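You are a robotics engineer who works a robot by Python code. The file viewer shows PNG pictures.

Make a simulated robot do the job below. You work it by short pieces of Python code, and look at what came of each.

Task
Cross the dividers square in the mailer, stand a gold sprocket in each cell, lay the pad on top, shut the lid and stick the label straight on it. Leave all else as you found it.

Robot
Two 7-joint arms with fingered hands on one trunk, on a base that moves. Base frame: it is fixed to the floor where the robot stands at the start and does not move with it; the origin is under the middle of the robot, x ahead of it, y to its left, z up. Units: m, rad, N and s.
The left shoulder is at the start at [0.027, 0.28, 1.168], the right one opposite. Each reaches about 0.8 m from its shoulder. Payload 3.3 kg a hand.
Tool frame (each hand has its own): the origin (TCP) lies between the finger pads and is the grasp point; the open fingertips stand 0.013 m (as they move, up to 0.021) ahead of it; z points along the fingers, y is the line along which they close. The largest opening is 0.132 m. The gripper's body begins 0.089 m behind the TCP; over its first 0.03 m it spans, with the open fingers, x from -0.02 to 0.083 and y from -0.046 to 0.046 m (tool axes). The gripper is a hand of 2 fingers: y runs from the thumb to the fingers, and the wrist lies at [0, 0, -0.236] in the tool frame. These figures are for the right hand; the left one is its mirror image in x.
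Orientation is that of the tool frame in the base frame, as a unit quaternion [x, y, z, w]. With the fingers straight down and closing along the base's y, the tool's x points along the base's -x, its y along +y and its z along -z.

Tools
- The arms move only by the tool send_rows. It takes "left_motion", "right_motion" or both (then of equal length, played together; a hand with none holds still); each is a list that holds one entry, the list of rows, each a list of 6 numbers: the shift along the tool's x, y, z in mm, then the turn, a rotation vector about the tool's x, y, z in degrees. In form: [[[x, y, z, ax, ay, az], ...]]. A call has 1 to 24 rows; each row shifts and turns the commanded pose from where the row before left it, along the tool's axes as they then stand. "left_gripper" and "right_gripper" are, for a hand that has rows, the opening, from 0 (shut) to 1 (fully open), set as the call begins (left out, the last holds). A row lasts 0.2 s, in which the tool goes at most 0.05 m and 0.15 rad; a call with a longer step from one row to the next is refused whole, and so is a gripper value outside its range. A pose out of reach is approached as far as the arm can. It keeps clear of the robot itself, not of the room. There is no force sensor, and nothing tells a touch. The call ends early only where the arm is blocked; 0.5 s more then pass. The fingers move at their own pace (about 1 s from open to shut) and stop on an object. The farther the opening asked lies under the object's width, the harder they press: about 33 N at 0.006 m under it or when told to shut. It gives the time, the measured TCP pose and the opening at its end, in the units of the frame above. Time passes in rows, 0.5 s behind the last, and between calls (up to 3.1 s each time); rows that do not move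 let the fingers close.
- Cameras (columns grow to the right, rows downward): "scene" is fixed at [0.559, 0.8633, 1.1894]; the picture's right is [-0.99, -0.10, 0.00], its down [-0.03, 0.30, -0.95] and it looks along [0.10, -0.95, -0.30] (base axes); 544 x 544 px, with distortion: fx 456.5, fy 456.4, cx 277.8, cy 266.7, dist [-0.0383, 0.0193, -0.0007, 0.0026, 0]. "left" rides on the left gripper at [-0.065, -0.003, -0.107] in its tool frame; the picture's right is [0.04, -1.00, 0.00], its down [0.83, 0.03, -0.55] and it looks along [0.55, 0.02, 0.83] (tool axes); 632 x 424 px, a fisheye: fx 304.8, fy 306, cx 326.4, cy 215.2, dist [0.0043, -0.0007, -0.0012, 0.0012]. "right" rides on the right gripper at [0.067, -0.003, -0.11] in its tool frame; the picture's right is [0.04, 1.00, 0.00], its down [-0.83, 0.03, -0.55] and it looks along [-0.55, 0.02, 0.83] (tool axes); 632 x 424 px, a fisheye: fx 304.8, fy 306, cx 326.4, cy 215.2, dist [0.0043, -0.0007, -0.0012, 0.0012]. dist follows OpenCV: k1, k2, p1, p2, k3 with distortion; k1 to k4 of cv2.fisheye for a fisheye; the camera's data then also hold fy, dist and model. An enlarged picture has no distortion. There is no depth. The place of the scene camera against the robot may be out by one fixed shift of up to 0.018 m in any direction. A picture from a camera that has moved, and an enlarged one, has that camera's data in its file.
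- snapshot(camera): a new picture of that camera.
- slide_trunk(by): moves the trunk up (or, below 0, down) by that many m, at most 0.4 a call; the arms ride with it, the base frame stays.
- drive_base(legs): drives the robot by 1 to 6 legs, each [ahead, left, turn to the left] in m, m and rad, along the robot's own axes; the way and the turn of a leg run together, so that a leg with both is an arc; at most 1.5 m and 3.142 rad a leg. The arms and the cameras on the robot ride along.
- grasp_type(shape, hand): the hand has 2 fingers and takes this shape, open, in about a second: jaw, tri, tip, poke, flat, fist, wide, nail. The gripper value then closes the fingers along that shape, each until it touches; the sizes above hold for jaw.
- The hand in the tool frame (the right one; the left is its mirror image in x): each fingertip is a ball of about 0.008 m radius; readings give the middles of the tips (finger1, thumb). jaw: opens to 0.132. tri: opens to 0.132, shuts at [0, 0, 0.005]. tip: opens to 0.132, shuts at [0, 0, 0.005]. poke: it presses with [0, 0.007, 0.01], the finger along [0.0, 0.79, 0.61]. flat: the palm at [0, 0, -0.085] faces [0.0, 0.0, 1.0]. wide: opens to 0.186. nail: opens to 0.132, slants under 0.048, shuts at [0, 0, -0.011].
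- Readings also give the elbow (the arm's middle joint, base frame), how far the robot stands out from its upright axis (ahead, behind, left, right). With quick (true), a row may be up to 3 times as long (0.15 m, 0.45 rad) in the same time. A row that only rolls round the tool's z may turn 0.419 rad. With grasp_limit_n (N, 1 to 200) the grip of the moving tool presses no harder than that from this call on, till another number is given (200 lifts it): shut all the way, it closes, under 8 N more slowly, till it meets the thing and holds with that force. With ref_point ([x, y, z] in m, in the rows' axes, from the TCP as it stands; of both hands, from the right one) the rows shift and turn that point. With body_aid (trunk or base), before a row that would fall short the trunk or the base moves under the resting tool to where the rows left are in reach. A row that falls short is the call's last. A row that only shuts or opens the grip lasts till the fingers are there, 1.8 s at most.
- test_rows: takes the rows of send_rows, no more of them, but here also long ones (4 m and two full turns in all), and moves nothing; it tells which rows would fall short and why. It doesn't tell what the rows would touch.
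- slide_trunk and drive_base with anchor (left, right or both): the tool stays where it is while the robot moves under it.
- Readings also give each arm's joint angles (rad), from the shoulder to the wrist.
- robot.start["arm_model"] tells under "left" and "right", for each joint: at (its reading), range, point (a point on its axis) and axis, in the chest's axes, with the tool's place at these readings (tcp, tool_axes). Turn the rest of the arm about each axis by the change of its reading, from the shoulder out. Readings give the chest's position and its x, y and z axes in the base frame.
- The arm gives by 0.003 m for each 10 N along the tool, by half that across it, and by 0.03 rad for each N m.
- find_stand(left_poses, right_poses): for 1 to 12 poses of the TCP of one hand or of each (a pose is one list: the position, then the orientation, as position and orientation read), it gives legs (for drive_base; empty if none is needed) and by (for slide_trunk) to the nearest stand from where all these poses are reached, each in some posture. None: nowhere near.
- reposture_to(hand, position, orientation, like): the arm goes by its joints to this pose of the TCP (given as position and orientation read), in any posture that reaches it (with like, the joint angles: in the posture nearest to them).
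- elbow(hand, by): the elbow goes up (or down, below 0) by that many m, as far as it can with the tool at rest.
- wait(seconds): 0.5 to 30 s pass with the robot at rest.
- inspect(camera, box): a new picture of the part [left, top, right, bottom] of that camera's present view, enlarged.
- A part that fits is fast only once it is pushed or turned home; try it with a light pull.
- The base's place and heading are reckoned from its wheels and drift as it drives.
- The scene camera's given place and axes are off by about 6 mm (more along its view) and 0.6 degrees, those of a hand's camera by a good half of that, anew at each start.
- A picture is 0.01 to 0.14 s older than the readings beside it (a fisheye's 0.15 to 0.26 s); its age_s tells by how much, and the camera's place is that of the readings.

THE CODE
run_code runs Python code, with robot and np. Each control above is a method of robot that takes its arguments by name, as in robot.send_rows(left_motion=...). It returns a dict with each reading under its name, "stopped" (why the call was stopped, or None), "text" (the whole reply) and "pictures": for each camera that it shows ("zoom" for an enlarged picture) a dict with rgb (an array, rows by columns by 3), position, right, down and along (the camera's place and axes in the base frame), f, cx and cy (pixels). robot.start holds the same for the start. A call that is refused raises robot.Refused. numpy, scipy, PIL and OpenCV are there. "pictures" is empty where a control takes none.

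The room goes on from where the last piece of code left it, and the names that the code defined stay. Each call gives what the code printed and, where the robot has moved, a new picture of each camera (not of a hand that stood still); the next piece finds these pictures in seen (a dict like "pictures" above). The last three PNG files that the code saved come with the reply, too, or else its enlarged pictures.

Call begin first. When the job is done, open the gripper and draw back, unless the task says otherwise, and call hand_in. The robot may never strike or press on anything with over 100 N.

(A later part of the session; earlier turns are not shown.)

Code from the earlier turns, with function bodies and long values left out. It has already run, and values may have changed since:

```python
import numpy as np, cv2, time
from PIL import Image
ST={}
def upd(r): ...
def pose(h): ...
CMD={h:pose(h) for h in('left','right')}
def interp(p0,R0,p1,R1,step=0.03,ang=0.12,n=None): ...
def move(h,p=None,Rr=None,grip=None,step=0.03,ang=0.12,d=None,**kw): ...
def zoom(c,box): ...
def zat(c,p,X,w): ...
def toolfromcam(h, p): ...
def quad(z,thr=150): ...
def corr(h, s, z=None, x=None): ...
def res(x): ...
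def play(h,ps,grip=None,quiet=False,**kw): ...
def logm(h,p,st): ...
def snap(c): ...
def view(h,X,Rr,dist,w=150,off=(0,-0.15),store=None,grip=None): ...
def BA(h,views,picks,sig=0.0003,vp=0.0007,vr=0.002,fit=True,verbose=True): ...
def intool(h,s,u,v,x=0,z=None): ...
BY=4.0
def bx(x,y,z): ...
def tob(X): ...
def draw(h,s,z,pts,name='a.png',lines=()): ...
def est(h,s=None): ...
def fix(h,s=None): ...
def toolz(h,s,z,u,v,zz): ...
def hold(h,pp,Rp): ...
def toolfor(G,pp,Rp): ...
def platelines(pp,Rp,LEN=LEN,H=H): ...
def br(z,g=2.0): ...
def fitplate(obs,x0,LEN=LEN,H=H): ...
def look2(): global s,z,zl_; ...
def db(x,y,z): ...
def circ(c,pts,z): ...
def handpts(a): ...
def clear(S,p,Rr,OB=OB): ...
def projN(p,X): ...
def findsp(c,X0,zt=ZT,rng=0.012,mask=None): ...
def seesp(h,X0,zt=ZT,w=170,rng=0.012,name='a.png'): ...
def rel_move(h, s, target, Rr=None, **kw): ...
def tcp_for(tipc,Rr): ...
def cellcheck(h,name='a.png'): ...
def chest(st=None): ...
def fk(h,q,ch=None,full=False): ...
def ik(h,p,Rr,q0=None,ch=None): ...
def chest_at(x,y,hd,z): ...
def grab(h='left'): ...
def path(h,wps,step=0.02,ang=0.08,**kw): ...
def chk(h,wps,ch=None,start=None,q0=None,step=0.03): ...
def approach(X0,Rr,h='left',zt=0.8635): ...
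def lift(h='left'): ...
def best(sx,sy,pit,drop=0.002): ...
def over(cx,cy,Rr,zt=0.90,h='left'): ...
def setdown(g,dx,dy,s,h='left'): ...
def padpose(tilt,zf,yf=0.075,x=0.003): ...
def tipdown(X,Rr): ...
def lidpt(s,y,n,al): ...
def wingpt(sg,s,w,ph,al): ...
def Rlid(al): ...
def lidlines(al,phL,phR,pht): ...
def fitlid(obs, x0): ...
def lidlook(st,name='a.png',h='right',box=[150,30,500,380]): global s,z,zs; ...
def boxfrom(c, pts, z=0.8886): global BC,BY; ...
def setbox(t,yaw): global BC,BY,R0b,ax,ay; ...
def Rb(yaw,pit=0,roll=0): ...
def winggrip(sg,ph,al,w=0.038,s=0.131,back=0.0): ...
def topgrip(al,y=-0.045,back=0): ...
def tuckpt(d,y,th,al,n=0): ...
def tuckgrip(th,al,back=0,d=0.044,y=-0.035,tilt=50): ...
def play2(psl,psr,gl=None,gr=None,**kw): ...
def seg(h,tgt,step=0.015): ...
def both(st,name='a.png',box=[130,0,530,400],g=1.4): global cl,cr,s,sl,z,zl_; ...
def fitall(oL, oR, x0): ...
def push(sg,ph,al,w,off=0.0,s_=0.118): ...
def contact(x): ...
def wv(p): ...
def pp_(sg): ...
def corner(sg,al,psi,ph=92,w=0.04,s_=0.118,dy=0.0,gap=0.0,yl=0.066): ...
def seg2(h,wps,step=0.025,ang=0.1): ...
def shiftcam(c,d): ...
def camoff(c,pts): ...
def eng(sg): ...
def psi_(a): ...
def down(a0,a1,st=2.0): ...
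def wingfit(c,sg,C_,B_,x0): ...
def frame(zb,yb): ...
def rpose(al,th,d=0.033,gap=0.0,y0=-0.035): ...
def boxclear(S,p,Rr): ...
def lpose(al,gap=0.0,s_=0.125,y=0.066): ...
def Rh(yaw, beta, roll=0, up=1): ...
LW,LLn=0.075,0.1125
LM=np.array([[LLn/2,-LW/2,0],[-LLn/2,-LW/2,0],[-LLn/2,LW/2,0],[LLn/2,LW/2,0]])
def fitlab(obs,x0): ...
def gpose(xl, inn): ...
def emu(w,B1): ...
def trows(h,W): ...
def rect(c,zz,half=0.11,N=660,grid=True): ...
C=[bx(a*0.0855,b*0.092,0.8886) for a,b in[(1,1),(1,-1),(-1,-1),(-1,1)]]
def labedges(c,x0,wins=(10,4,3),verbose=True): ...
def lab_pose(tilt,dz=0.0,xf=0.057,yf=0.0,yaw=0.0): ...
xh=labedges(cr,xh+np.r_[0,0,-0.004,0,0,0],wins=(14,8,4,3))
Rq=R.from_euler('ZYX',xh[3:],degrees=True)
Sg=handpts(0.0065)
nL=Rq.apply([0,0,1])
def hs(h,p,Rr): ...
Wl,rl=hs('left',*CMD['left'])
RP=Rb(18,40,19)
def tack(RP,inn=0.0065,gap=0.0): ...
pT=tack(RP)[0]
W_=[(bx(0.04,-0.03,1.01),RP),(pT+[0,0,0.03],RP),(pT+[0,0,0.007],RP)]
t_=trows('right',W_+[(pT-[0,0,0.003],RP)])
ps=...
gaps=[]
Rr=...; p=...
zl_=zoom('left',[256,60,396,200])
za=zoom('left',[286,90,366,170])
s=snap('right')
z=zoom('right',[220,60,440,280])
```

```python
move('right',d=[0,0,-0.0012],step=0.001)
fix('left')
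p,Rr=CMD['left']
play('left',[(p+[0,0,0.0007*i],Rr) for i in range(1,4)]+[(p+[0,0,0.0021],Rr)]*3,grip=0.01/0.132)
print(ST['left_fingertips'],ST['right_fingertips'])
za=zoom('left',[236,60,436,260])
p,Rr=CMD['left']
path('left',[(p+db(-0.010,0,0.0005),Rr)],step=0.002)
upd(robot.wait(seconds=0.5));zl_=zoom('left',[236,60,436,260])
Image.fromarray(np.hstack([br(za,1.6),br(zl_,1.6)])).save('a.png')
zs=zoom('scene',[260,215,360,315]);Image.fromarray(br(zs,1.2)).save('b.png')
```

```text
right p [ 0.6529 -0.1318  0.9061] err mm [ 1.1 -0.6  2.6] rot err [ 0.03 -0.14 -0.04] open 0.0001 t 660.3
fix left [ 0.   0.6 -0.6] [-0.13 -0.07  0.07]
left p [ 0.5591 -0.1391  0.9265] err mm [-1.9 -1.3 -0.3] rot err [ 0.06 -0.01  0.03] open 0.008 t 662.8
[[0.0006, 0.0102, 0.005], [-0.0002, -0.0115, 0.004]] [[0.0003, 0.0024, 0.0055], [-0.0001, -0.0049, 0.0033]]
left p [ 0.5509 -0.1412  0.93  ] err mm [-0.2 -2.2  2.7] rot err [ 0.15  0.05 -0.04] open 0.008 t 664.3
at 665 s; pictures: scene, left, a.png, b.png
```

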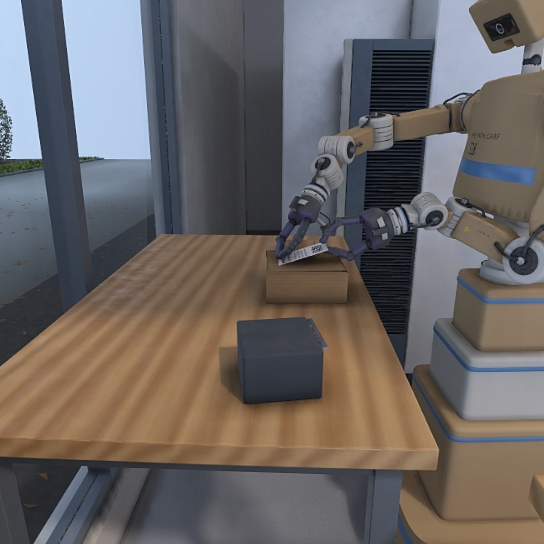

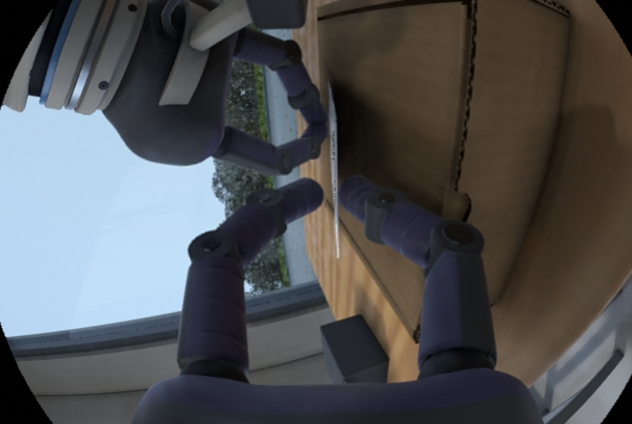

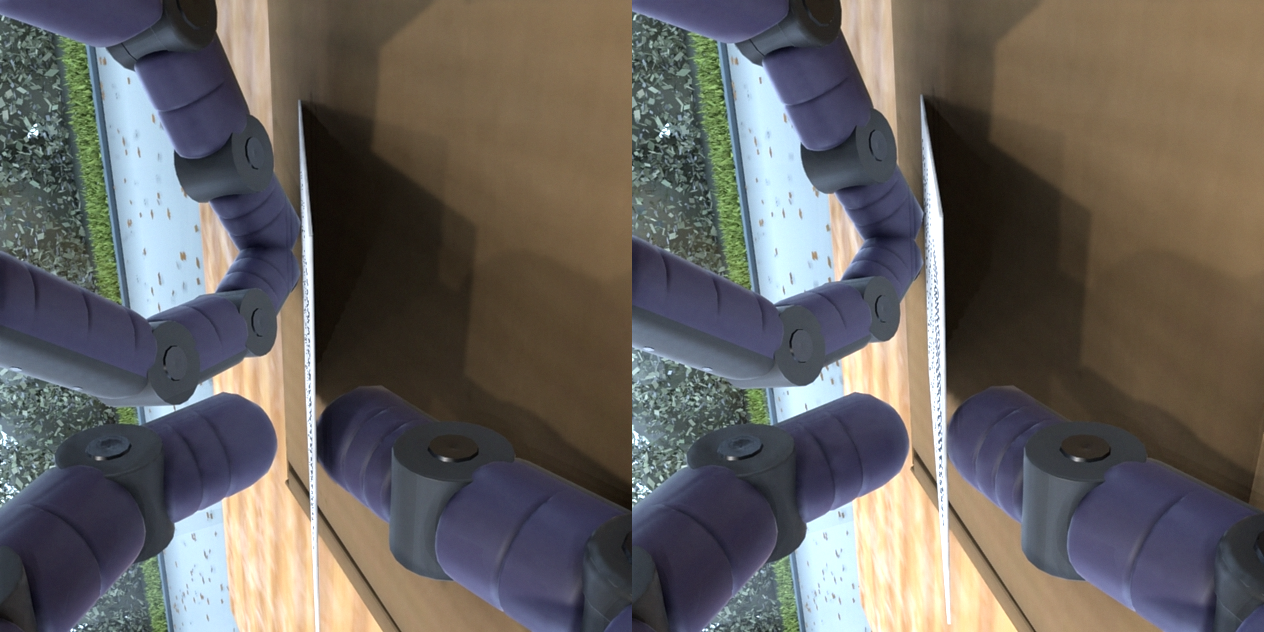

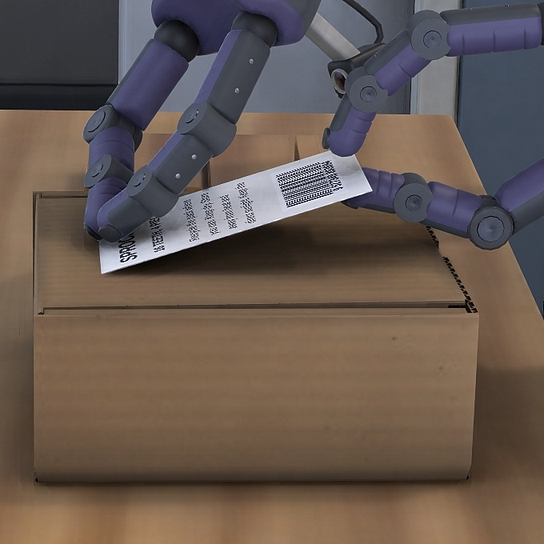

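```python
s=snap('right');z=zoom('right',[220,0,620,300]);cr=corr('right',s,z)
draw('right',s,z,[xh[:3]+Rq.apply(m) for m in LM],'c.png')
p,Rr=CMD['left']
path('left',[(p+db(-0.025,0.001,0.0),Rr)],step=0.0025)
upd(robot.wait(seconds=0.7));sl=snap('left');zl_=zoom('left',[236,40,476,280])
Image.fromarray(br(zl_,1.3)).save('a.png')
zs=zoom('scene',[260,215,360,315]);Image.fromarray(br(zs,1.2)).save('b.png')
```

```text
left p [ 0.5252 -0.1423  0.9297] err mm [-0.9 -1.1  2.4] rot err [ 0.13 -0.07 -0.02] open 0.0114 t 667.3
at 668 s; pictures: scene, left, c.png, a.png, b.png
```

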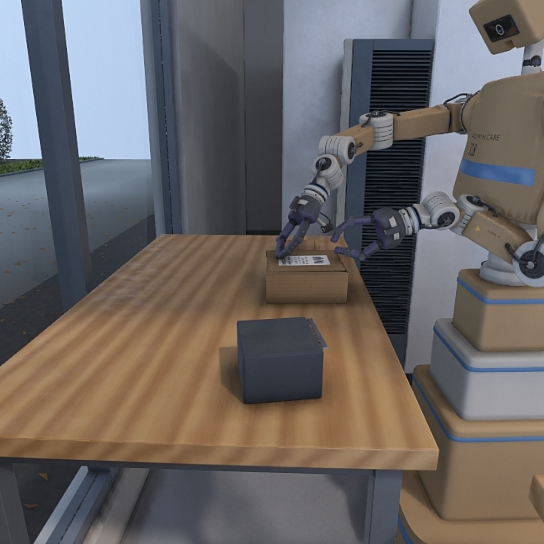

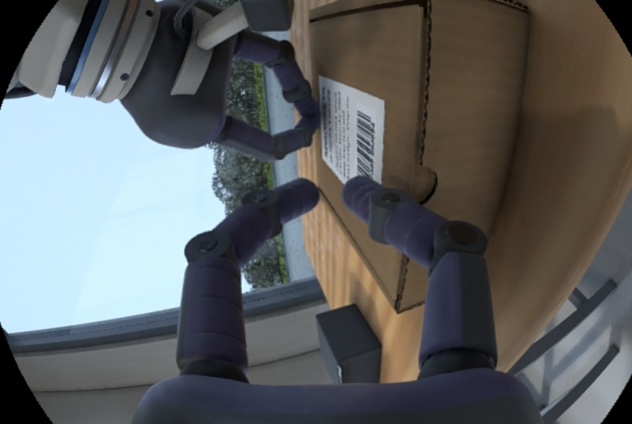

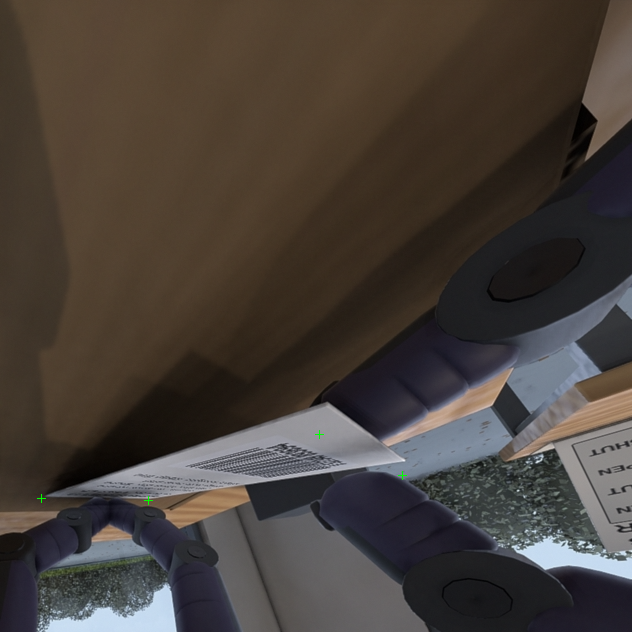

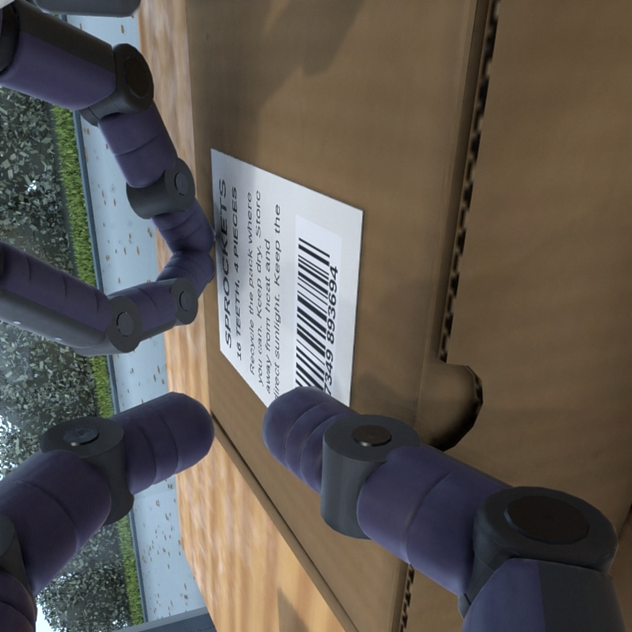

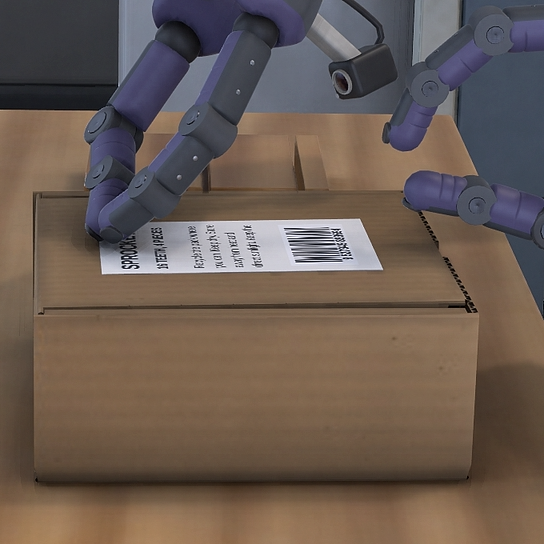

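```python
p,Rr=CMD['right'];path('right',[(p+[0,0,0.012],Rr),(p+[0,0,0.05],Rr)],step=0.008)
p,Rr=CMD['left'];W_=[(p+db(-0.01,0.03,0.03),Rr),(p+db(-0.02,0.14,0.06),Rh(-15,25,0,1))];t_=trows('left',W_);print(t_)
if 'every row' in t_[1]:path('left',W_,step=0.02)
VR=[(bx(0.02,-0.04,1.0),Rb(45,25,0)),(bx(0.0,-0.05,1.0),Rb(90,15,-20))];t_=trows('right',VR);print(t_)
if 'every row' in t_[1]:path('right',VR,step=0.02,ang=0.1,grip=1.0)
upd(robot.wait(seconds=1.0));s=snap('right');z=zat('right',s,bx(0,0,0.89),300);cr=corr('right',s,z)
xs=labedges(cr,[*bx(0.002,0,0.892),BY,0,0],wins=(16,8,4,3))
imA=rect(cr,xs[2]);Image.fromarray(np.hstack([imA[14:646,14:646],z['rgb']])).save('a.png')
```

```text
right p [ 0.6514 -0.1306  0.954 ] err mm [-0.4  0.6  0.5] rot err [-0.1   0.14  0.21] open 0.0001 t 669.9
(3, "left hand would fall short: row 1, 2, 3 (row 1: the arm would meet the robot's body; short by 0.022 m and 0.0 rad; another posture of the arm reaches ")
(7, 'every row is in reach')
right p [ 0.6088 -0.1868  0.9998] err mm [ 1.2 -1.1 -0.2] rot err [ 0.12 -0.01  0.04] open 0.1317 t 673.0
edges [40 40 40 40] med 0.03 label box-frame [0.0016 0.001  0.8945] yaw -0.12 pitch/roll [0.55 0.15]
at 674 s; pictures: scene, right, a.png
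```

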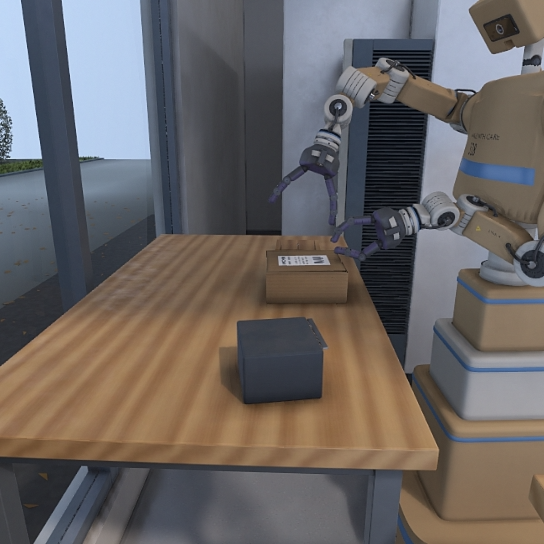

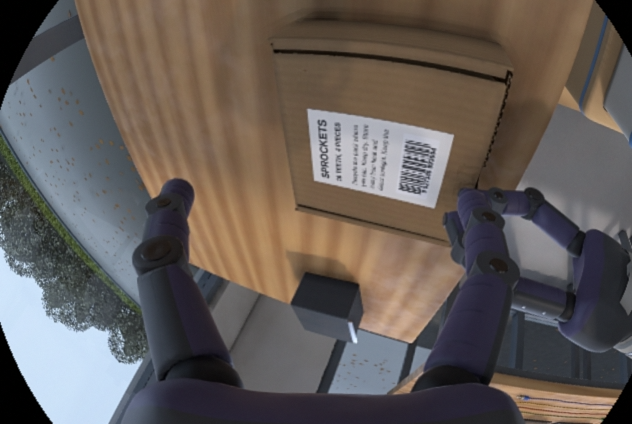

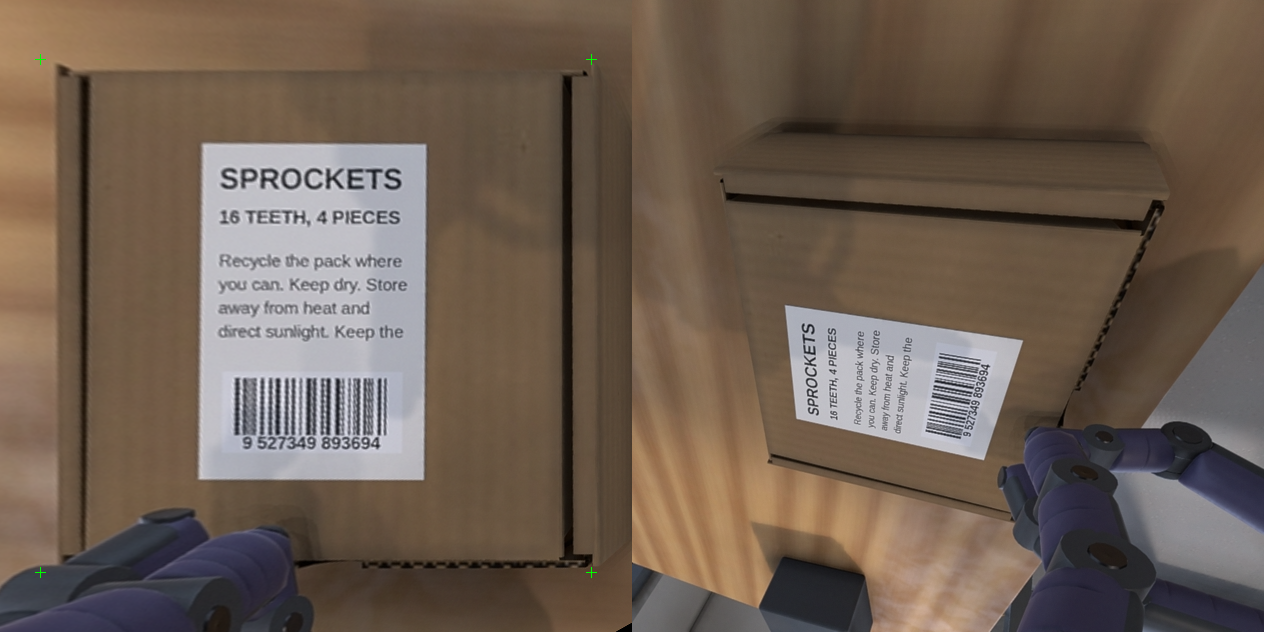

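```python
p,Rr=CMD['left']
for W_ in([(p+db(0.005,0.04,0.02),Rr),(p+db(0.01,0.16,0.03),Rh(-20,22,0,1))],[(p+db(0.012,0.01,0.01),Rr),(p+db(0.02,0.08,0.03),Rh(-15,25,0,1)),(p+db(0.02,0.16,0.03),Rh(-40,25,0,1))]):
    t_=trows('left',W_);print(t_)
    if 'every row' in t_[1]:path('left',W_,step=0.015,ang=0.1);break
print(ST['left_elbow'],ST['left_joint angles'])
```

```text
(4, 'every row is in reach')
left p [0.5141 0.0197 0.959 ] err mm [-1.9  0.9  1.7] rot err [ 0.1   0.25 -0.2 ] open 0.0114 t 677.6
[0.1013, 0.2588, 1.0993] [0.302, 1.178, -0.794, 2.224, 0.0, -0.494, 1.082]
at 678 s; pictures: scene, left
```

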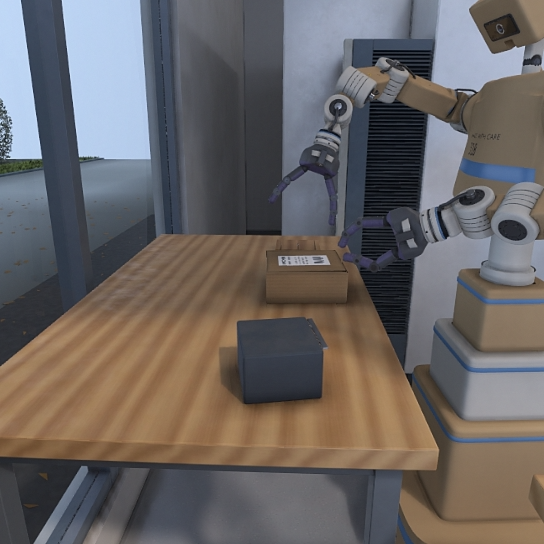

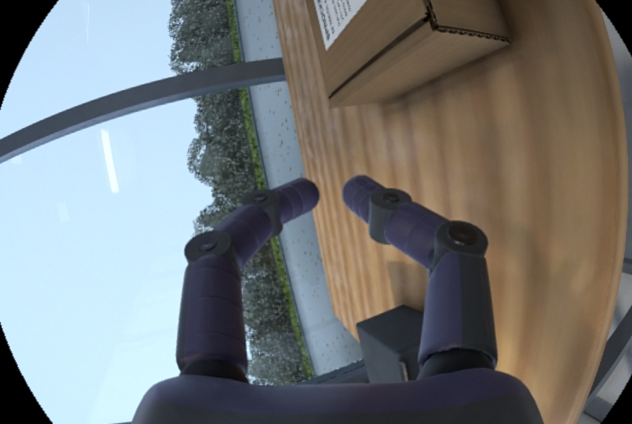

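```python
p,Rr=CMD['left'];W_=[(bx(-0.03,0.16,0.965),Rh(-75,25,0,1))];t_=trows('left',W_);print(t_)
if 'every row' in t_[1]:path('left',W_,step=0.015,ang=0.1)
r=upd(robot.drive_base(legs=[[0.06,0.04,0]]));print(r['stopped'],r['robot x, y, heading'],r['chest position'])
CMD['left']=pose('left');CMD['right']=pose('right')
W_=[(bx(-0.02,0.15,0.94),Rh(-85,22,0,1))];t_=trows('left',W_);print(t_)
if 'every row' in t_[1]:path('left',W_,step=0.015,ang=0.1)
RP=Rb(45,22,0)
def ppose(x,y,gap,zl=0.8935):
    p=bx(x,y,zl+0.03)-RP.apply([0,0,0.0047]);d=(p+RP.apply(Sg[:,:3]))[:,2]-Sg[:,3]-zl
    return p-[0,0,d.min()-gap],RP
W_=[ppose(0.002,0.001,0.06),ppose(0.002,0.001,0.02)];t_=trows('right',W_+[ppose(0.002,0,-0.008),ppose(0.042,0,-0.008),ppose(-0.04,0,-0.008)]);print(t_)
if 'every row' in t_[1]:
    path('right',W_[:1],step=0.015,ang=0.1,grip=0.0,grasp_limit_n=30);upd(robot.wait(seconds=1));path('right',W_[1:],step=0.01)
upd(robot.wait(seconds=0.5));sl=snap('left');zl_=zat('left',sl,bx(0,0.03,0.89),300);cl=corr('left',sl,zl_)
s=snap('right');z=zoom('right',[150,0,510,300])
Image.fromarray(np.hstack([draw('left',sl,zl_,C,None),z['rgb']])).save('a.png')
```

```text
(5, 'every row is in reach')
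left p [0.5513 0.0193 0.9682] err mm [-0.2  0.4  3.2] rot err [-0.48  0.09  0.16] open 0.0117 t 680.1
None [0.1422, -0.2382, 0.123] [0.1531, -0.2361, 1.2196]
(2, 'every row is in reach')
left p [0.5603 0.011  0.9415] err mm [-2.4  0.8  1.5] rot err [ 0.21 -0.14 -0.07] open 0.0117 t 683.8
(9, 'every row is in reach')
right p [ 0.602  -0.1391  0.9648] err mm [-0.1 -2.9 -1.1] rot err [-0.08 -0.13 -0.03] open 0.093 t 685.9
right p [ 0.6003 -0.1379  0.9276] err mm [-1.8 -1.7  1.7] rot err [-0.08  0.02 -0.29] open 0.0513 t 688.3
at 689 s; pictures: scene, right, left, a.png
```

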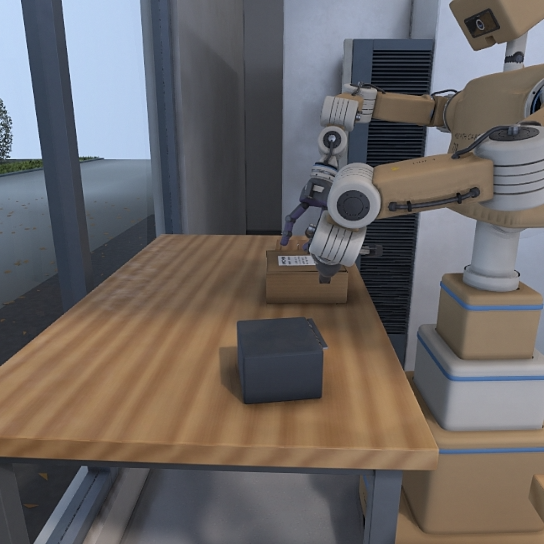

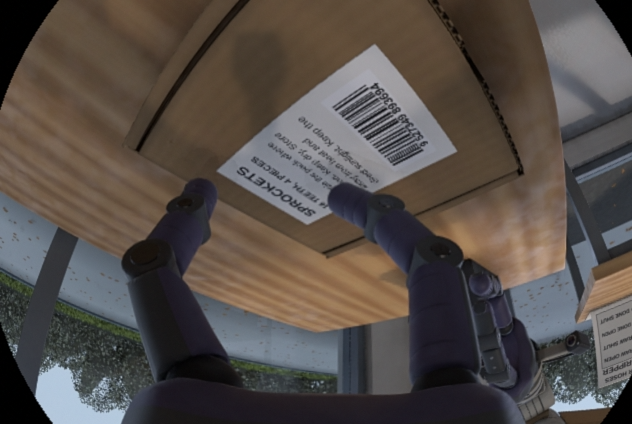

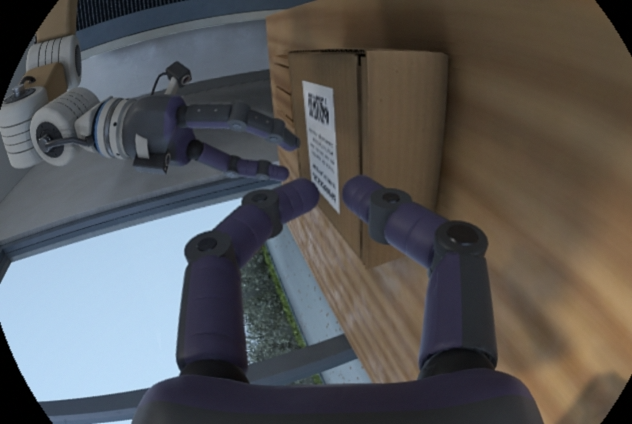

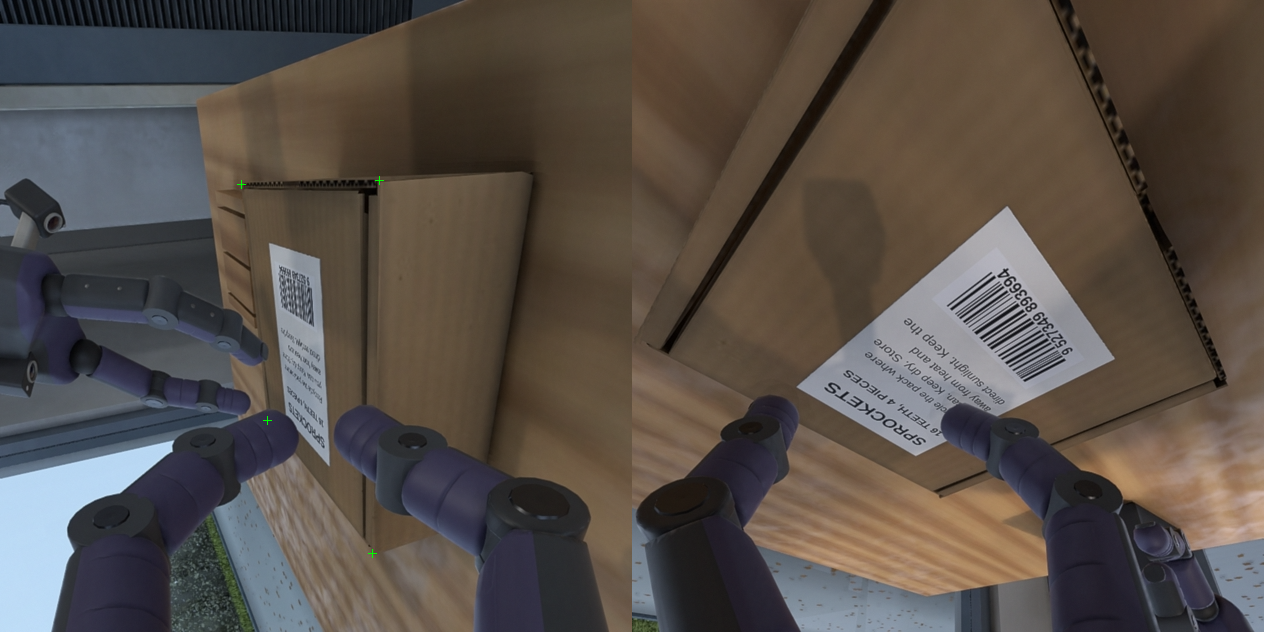

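```python
print(ST['right_fingertips'],ST['right_opening'])
p,Rr=CMD['right'];move('right',p+[0,0,0.01],step=0.005)
print(ST['right_fingertips'],ST['right_opening'])
p,Rr=CMD['right'];play('right',[(p,Rr)],grip=0.1,grasp_limit_n=200);print(ST['right_fingertips'],ST['right_opening'])
play('right',[(p,Rr)],grip=0.0,grasp_limit_n=30);upd(robot.wait(seconds=1.0))
print(ST['right_fingertips'],ST['right_opening'])
```

```text
[[0.0004, 0.0054, 0.0052], [0.0, -0.0623, 0.0052]] 0.0441
right p [ 0.601  -0.1385  0.9366] err mm [-1.1 -2.3  0.7] rot err [-0.08  0.02 -0.29] open 0.0001 t 691.8
[[-0.0002, 0.0058, 0.0054], [-0.0002, -0.0075, 0.005]] 0.0001
right p [ 0.601  -0.1386  0.9365] err mm [-1.1 -2.4  0.6] rot err [-0.08  0.02 -0.29] open 0.0123 t 692.7
[[-0.0004, 0.0139, 0.0055], [0.0001, -0.015, 0.0046]] 0.0123
right p [ 0.601  -0.1387  0.9366] err mm [-1.1 -2.5  0.7] rot err [-0.08  0.02 -0.29] open 0.0 t 693.8
[[-0.0003, 0.0055, 0.0038], [-0.0005, -0.0037, 0.0034]] 0.0
at 695 s; pictures: scene, right
```

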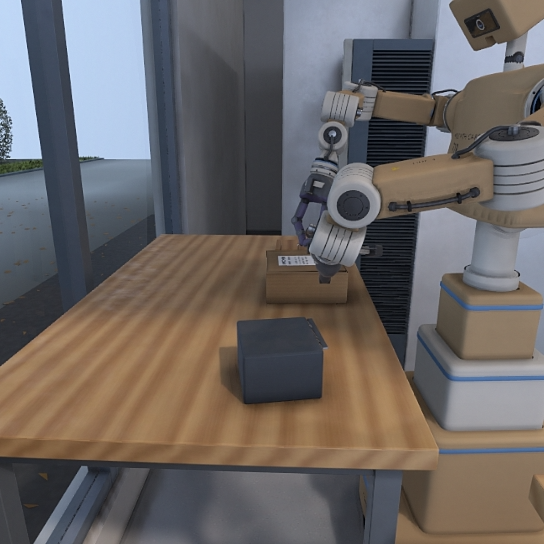

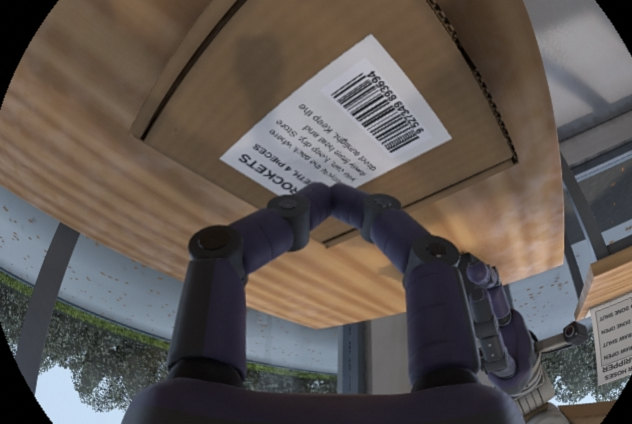

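```python
fix('right')
za=zoom('left',[250,30,400,180])
move('right',*ppose(0.003,0.001,0.003),step=0.006)
for g in(0,-0.002,-0.004,-0.006):
    move('right',*ppose(0.003,0.001,g),step=0.001);print(g,ST['right_fingertips'])
upd(robot.wait(seconds=1.5));zb=zoom('left',[250,30,400,180]);print(pose('right')[0]-CMD['right'][0])
Image.fromarray(np.hstack([br(za,1.4),br(zb,1.4)])).save('a.png')
```

```text
fix right [-1.5 -1.4  0.6] [-0.05 -0.04 -0.25]
right p [ 0.6038 -0.1373  0.9088] err mm [ 0.7 -1.2 -0.1] rot err [-0.08  0.02 -0.29] open 0.0 t 696.7
right p [ 0.6042 -0.1355  0.9054] err mm [ 1.1  0.6 -0.5] rot err [-0.08  0.02 -0.29] open 0.0 t 697.7
0 [[-0.0003, 0.0055, 0.0038], [-0.0005, -0.0037, 0.0034]]
right p [ 0.6041 -0.1368  0.9038] err mm [ 1.  -0.7 -0.1] rot err [ 0.07 -0.08  0.21] open 0.0 t 698.8
-0.002 [[-0.0003, 0.0055, 0.0038], [-0.0005, -0.0037, 0.0034]]
right p [ 0.6043 -0.1369  0.9008] err mm [ 1.2 -0.8 -1.1] rot err [0.25 0.13 0.33] open 0.0 t 699.4
-0.004 [[-0.0003, 0.0055, 0.0038], [-0.0005, -0.0037, 0.0034]]
right p [ 0.6044 -0.1369  0.9007] err mm [ 1.3 -0.8  0.8] rot err [ 0.15 -0.17  0.35] open 0.0 t 700.2
-0.006 [[-0.0003, 0.0055, 0.0038], [-0.0005, -0.0037, 0.0034]]
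[ 0.0014 -0.0008  0.0008]
at 702 s; pictures: scene, right, a.png
```

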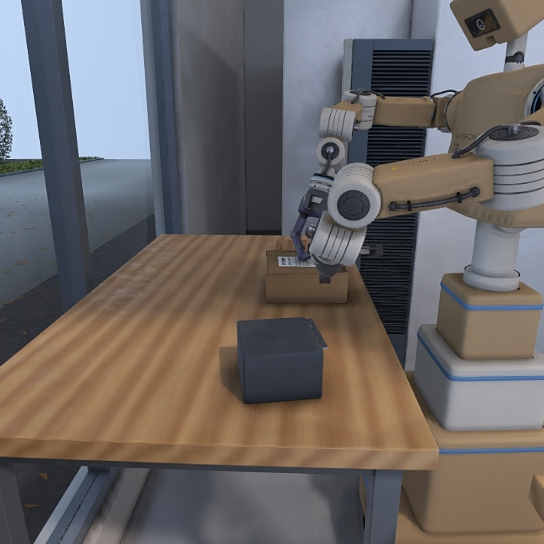

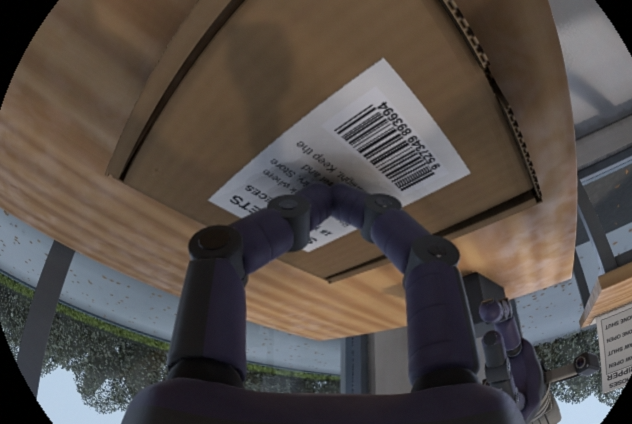

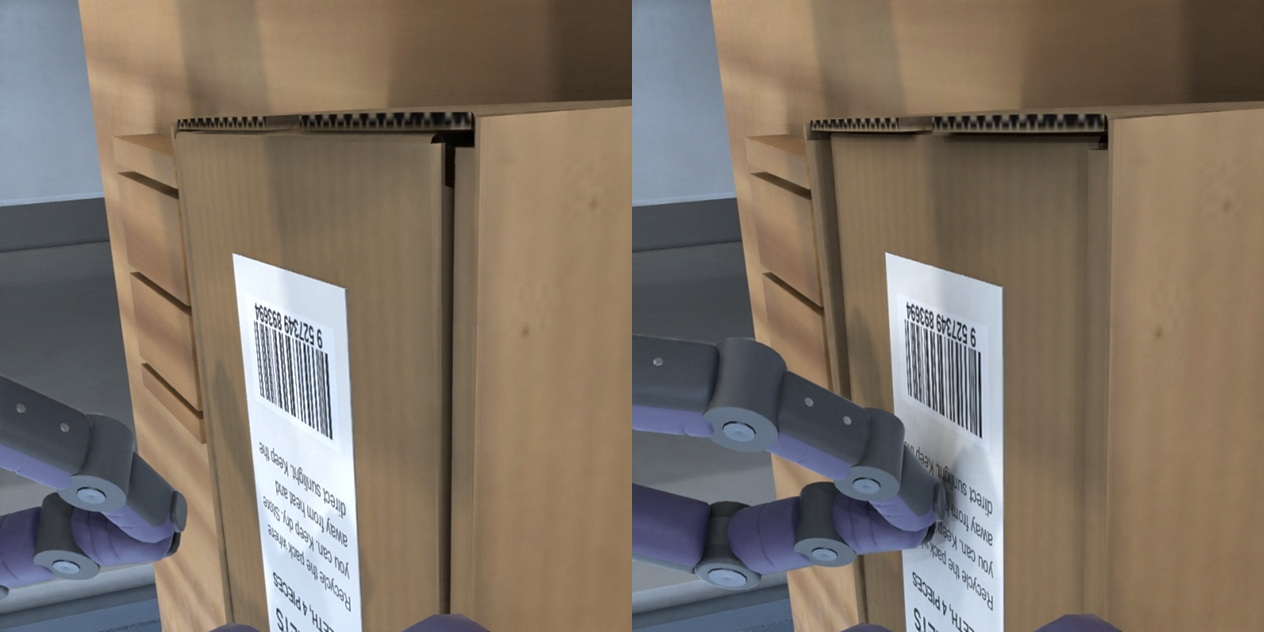

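```python
for g in(-0.008,-0.010):
    move('right',*ppose(0.003,0.001,g),step=0.001);print(g,ST['right_fingertips'])
upd(robot.wait(seconds=1.5));za=zoom('left',[250,30,400,180])
move('right',*ppose(0.003,0.001,0.01),step=0.004)
upd(robot.wait(seconds=1.0));zb=zoom('left',[250,30,400,180])
Image.fromarray(np.hstack([br(za,1.4),br(zb,1.4)])).save('a.png')
```

```text
right p [ 0.6044 -0.1368  0.9006] err mm [ 1.3 -0.7  2.7] rot err [ 0.12 -0.18  0.2 ] open 0.0 t 702.4
-0.008 [[-0.0003, 0.0055, 0.0038], [-0.0005, -0.0037, 0.0034]]
right p [ 0.6044 -0.1368  0.9005] err mm [ 1.3 -0.7  4.6] rot err [ 0.34 -0.34  0.26] open 0.0 t 703.0
-0.01 [[-0.0003, 0.0055, 0.0038], [-0.0005, -0.0037, 0.0034]]
right p [ 0.6053 -0.1364  0.9161] err mm [ 2.2 -0.3  0.2] rot err [ 0.24 -0.14  0.28] open 0.0 t 706.0
at 707 s; pictures: scene, right, a.png
```

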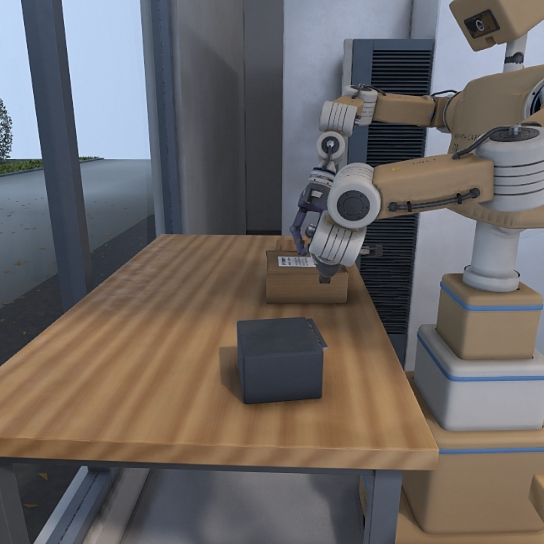

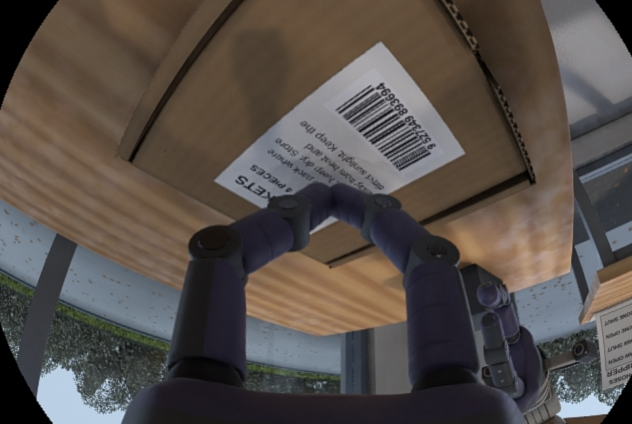

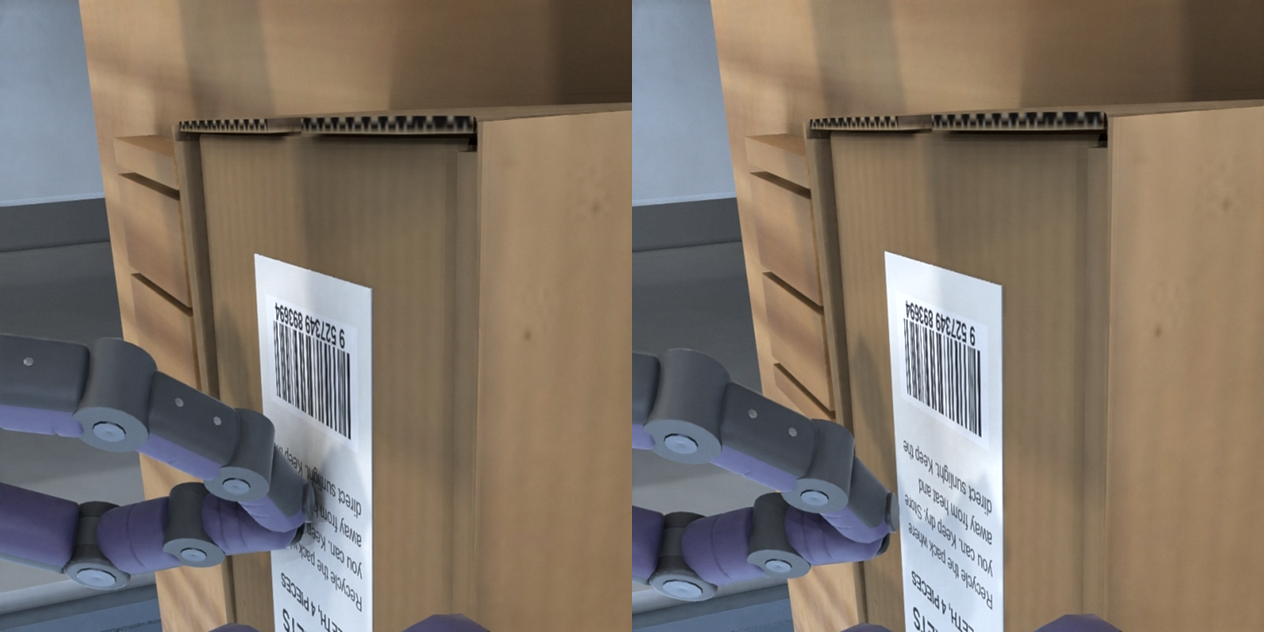

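```python
zsurf=lambda x:0.8882+(x-0.003)*0.04
pts=[(0.003,-0.024),(0.042,-0.024),(0.042,0.001),(0.042,0.025),(0.003,0.025),(-0.039,0.025),(-0.039,0.001),(-0.039,-0.024)]
W_=[ppose(x,y,-0.004,zsurf(x)) for x,y in pts];print(trows('right',W_))
for x,y in pts:
    up=ppose(x,y,0.012,0.891);dn=ppose(x,y,-0.004,zsurf(x))
    ps=interp(*CMD['right'],*up,0.015,0.1)+[up]+interp(*up,*ppose(x,y,0.002,zsurf(x)),0.005,0.1)+interp(*ppose(x,y,0.002,zsurf(x)),*dn,0.002,0.1)+[dn]*3
    r=play('right',ps)
    if r.get('stopped'):print('stopped',r['stopped']);break
    move('right',*up,step=0.006,quiet=True)
upd(robot.wait(seconds=0.5));zb=zoom('left',[250,30,450,230]);Image.fromarray(br(zb,1.3)).save('a.png')
```

```text
(8, "right hand would fall short: row 4 (row 4: the arm would meet the robot's body; short by 0.006 m and 0.0 rad; another posture of the arm reaches the l")
right p [ 0.6068 -0.1606  0.9029] err mm [0.6 0.3 6.3] rot err [ 0.24 -0.39  0.28] open 0.0 t 709.4
right p [ 0.6449 -0.1561  0.9027] err mm [-0.  -0.1  4.6] rot err [ 0.35 -0.32  0.31] open 0.0 t 713.3
right p [ 0.6439 -0.1302  0.9029] err mm [2.1 1.  4.8] rot err [ 0.17 -0.28  0.19] open 0.0 t 716.8
NOTE {'right hand out of reach, approached as far as the arm can': "row 2 (row 2: the arm would meet the robot's body; short by 0.004 m and 0.0 rad)"}
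right p [ 0.6409 -0.1131  0.9151] err mm [ 2.1 -5.7 17. ] rot err [ 0.18 -0.01  0.24] open 0.0 t 719.4
NOTE {'right hand out of reach, approached as far as the arm can': "row 2 (row 2: the arm would meet the robot's body; short by 0.003 m and 0.0 rad)"}
right p [ 0.6396 -0.1095  0.9156] err mm [ 0.8 -2.1  0.2] rot err [ 0.18 -0.01  0.24] open 0.0 t 720.2
right p [ 0.5985 -0.1113  0.9015] err mm [-1.6  1.   4.9] rot err [-0.13 -0.28 -0.02] open 0.0 t 722.8
right p [ 0.5579 -0.1162  0.9012] err mm [-0.5  1.4  6.3] rot err [-0.13 -0.03 -0.02] open 0.0 t 726.6
right p [ 0.5625 -0.1405  0.9014] err mm [1.1 0.9 6.5] rot err [-0.13 -0.28 -0.02] open 0.0 t 731.1
right p [ 0.5648 -0.1647  0.9008] err mm [0.2 1.5 5.9] rot err [-0.3   0.04 -0.09] open 0.0 t 734.8
at 737 s; pictures: scene, right, a.png
```

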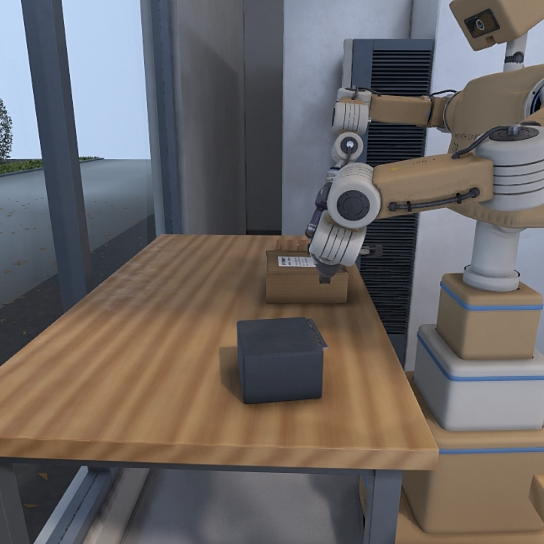

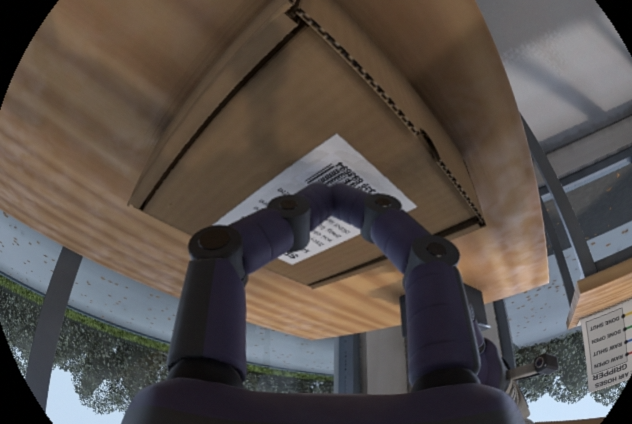

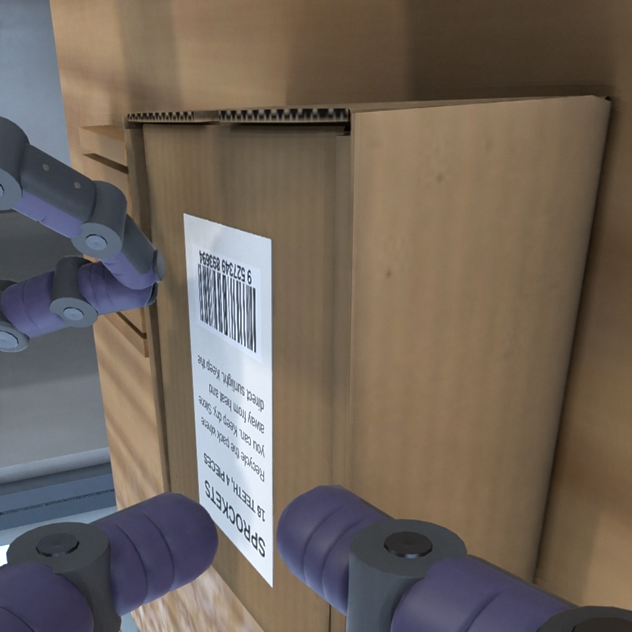

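```python
RP=Rb(40,36,0)
x,y=0.042,0.025
up=ppose(x,y,0.014,0.891);dn=ppose(x,y,-0.004,zsurf(x));W_=[ppose(-0.02,-0.01,0.02,0.891),up,dn];t_=trows('right',W_);print(t_)
if 'every row' in t_[1]:
    path('right',W_[:2],step=0.012,ang=0.08)
    ps=interp(*up,*ppose(x,y,0.002,zsurf(x)),0.004,0.1)+interp(*ppose(x,y,0.002,zsurf(x)),*dn,0.002,0.1)+[dn]*3
    play('right',ps);move('right',*up,step=0.006)
RP=Rb(45,24,0)
up=ppose(0.003,0.004,0.012,0.891);path('right',[up],step=0.012,ang=0.08)
upd(robot.wait(seconds=0.5));za=zoom('left',[270,30,420,180])
move('right',*ppose(0.003,0.004,-0.001,zsurf(0.003)),step=0.002)
move('right',*ppose(0.003,-0.004,-0.001,zsurf(0.003)),step=0.001)
move('right',*ppose(0.003,-0.004,0.012,0.891),step=0.004)
upd(robot.wait(seconds=0.5));zb=zoom('left',[270,30,420,180])
Image.fromarray(np.hstack([br(za,1.3),br(zb,1.3)])).save('a.png')
```

```text
(5, 'every row is in reach')
right p [ 0.6377 -0.1078  0.9156] err mm [-0.3  0.3 -1.2] rot err [-0.37  0.12 -0.04] open 0.0 t 739.0
right p [ 0.6386 -0.1063  0.9023] err mm [0.6 1.8 4.7] rot err [-0.2  -0.49  0.08] open 0.0 t 741.1
right p [ 0.6383 -0.107   0.9149] err mm [ 0.3  1.1 -1.9] rot err [-0.39 -0.04  0.08] open 0.0 t 742.4
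right p [ 0.6038 -0.132   0.9147] err mm [ 1.2  1.3 -0.6] rot err [-0.46 -0.    0.01] open 0.0 t 743.6
right p [ 0.6041 -0.1314  0.9013] err mm [1.5 1.9 1.8] rot err [-0.44 -0.26  0.11] open 0.0 t 745.8
right p [ 0.6037 -0.138   0.9024] err mm [0.1 3.2 2.9] rot err [-0.64 -0.36  0.15] open 0.0 t 747.7
right p [ 0.6038 -0.1401  0.9142] err mm [ 0.2  1.1 -1.1] rot err [-0.51 -0.05  0.28] open 0.0 t 749.0
at 749 s; pictures: scene, right, a.png
```

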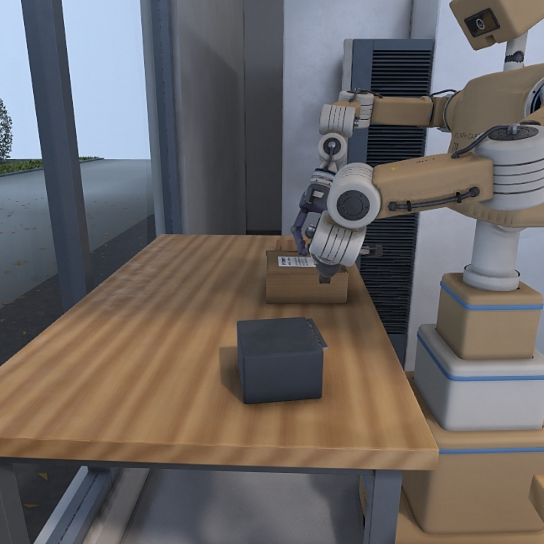

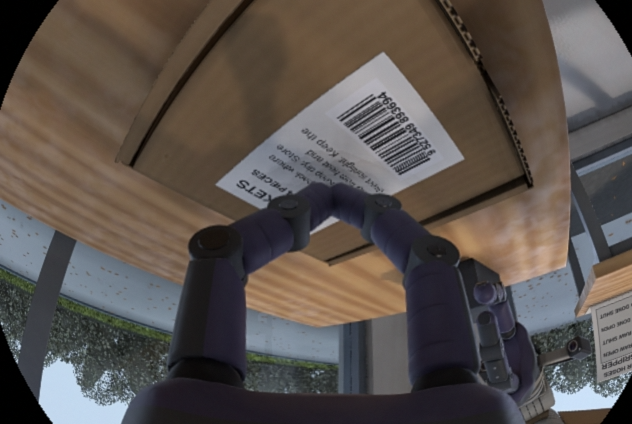

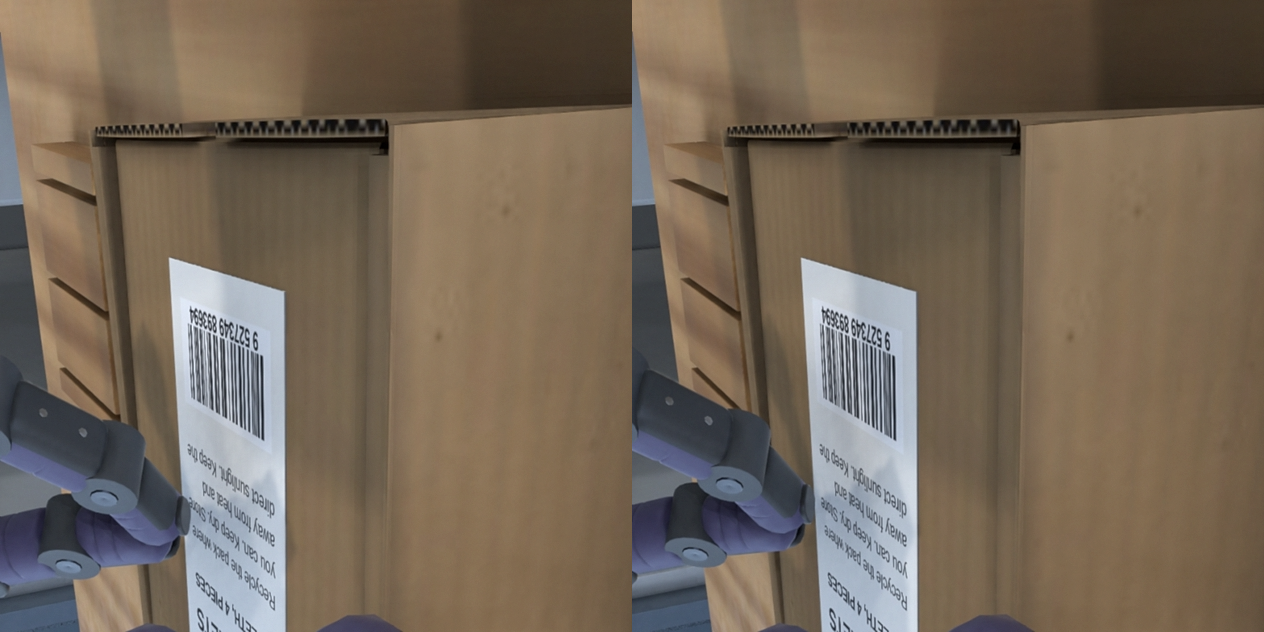

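```python
p,Rr=CMD['right'];W_=[(p+[0,0,0.04],Rr),(bx(-0.01,-0.05,1.0),Rb(80,18,-15))];t_=trows('right',W_);print(t_)
if 'every row' in t_[1]:
    path('right',W_,step=0.015,ang=0.1);play('right',[CMD['right']],grip=1.0,grasp_limit_n=200)
p,Rr=CMD['left'];W_=[(p+db(-0.01,0.02,0.09),Rr)];t_=trows('left',W_);print(t_)
if 'every row' in t_[1]:
    path('left',W_,step=0.02);play('left',[CMD['left']],grip=1.0)
upd(robot.wait(seconds=3));s=snap('right');z=zat('right',s,bx(0,0,0.89),310);cr=corr('right',s,z)
xs=labedges(cr,[*bx(0.003,0,0.89),BY,-2,0],wins=(16,8,4,3))
imA=rect(cr,xs[2]);Image.fromarray(np.hstack([imA[14:646,14:646],z['rgb']])).save('a.png')
```

```text
(4, 'every row is in reach')
right p [ 0.5971 -0.1869  0.9992] err mm [-0.6  0.1 -0.8] rot err [-0.06 -0.02 -0.05] open 0.0 t 751.6
right p [ 0.5972 -0.1866  0.9989] err mm [-0.5  0.4 -1.1] rot err [0.05 0.08 0.09] open 0.1323 t 752.7
(2, 'every row is in reach')
left p [0.549  0.0289 1.0303] err mm [-1.2  0.1  0.3] rot err [ 0.37  0.09 -0.18] open 0.0117 t 754.1
left p [0.549  0.0285 1.03  ] err mm [-1.2 -0.3  0. ] rot err [ 0.21  0.02 -0.1 ] open 0.1318 t 755.5
edges [40 40 40 40] med 0.04 label box-frame [0.0001 0.0018 0.8915] yaw -0.02 pitch/roll [-1.59  0.13]
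at 759 s; pictures: scene, right, left, a.png
```

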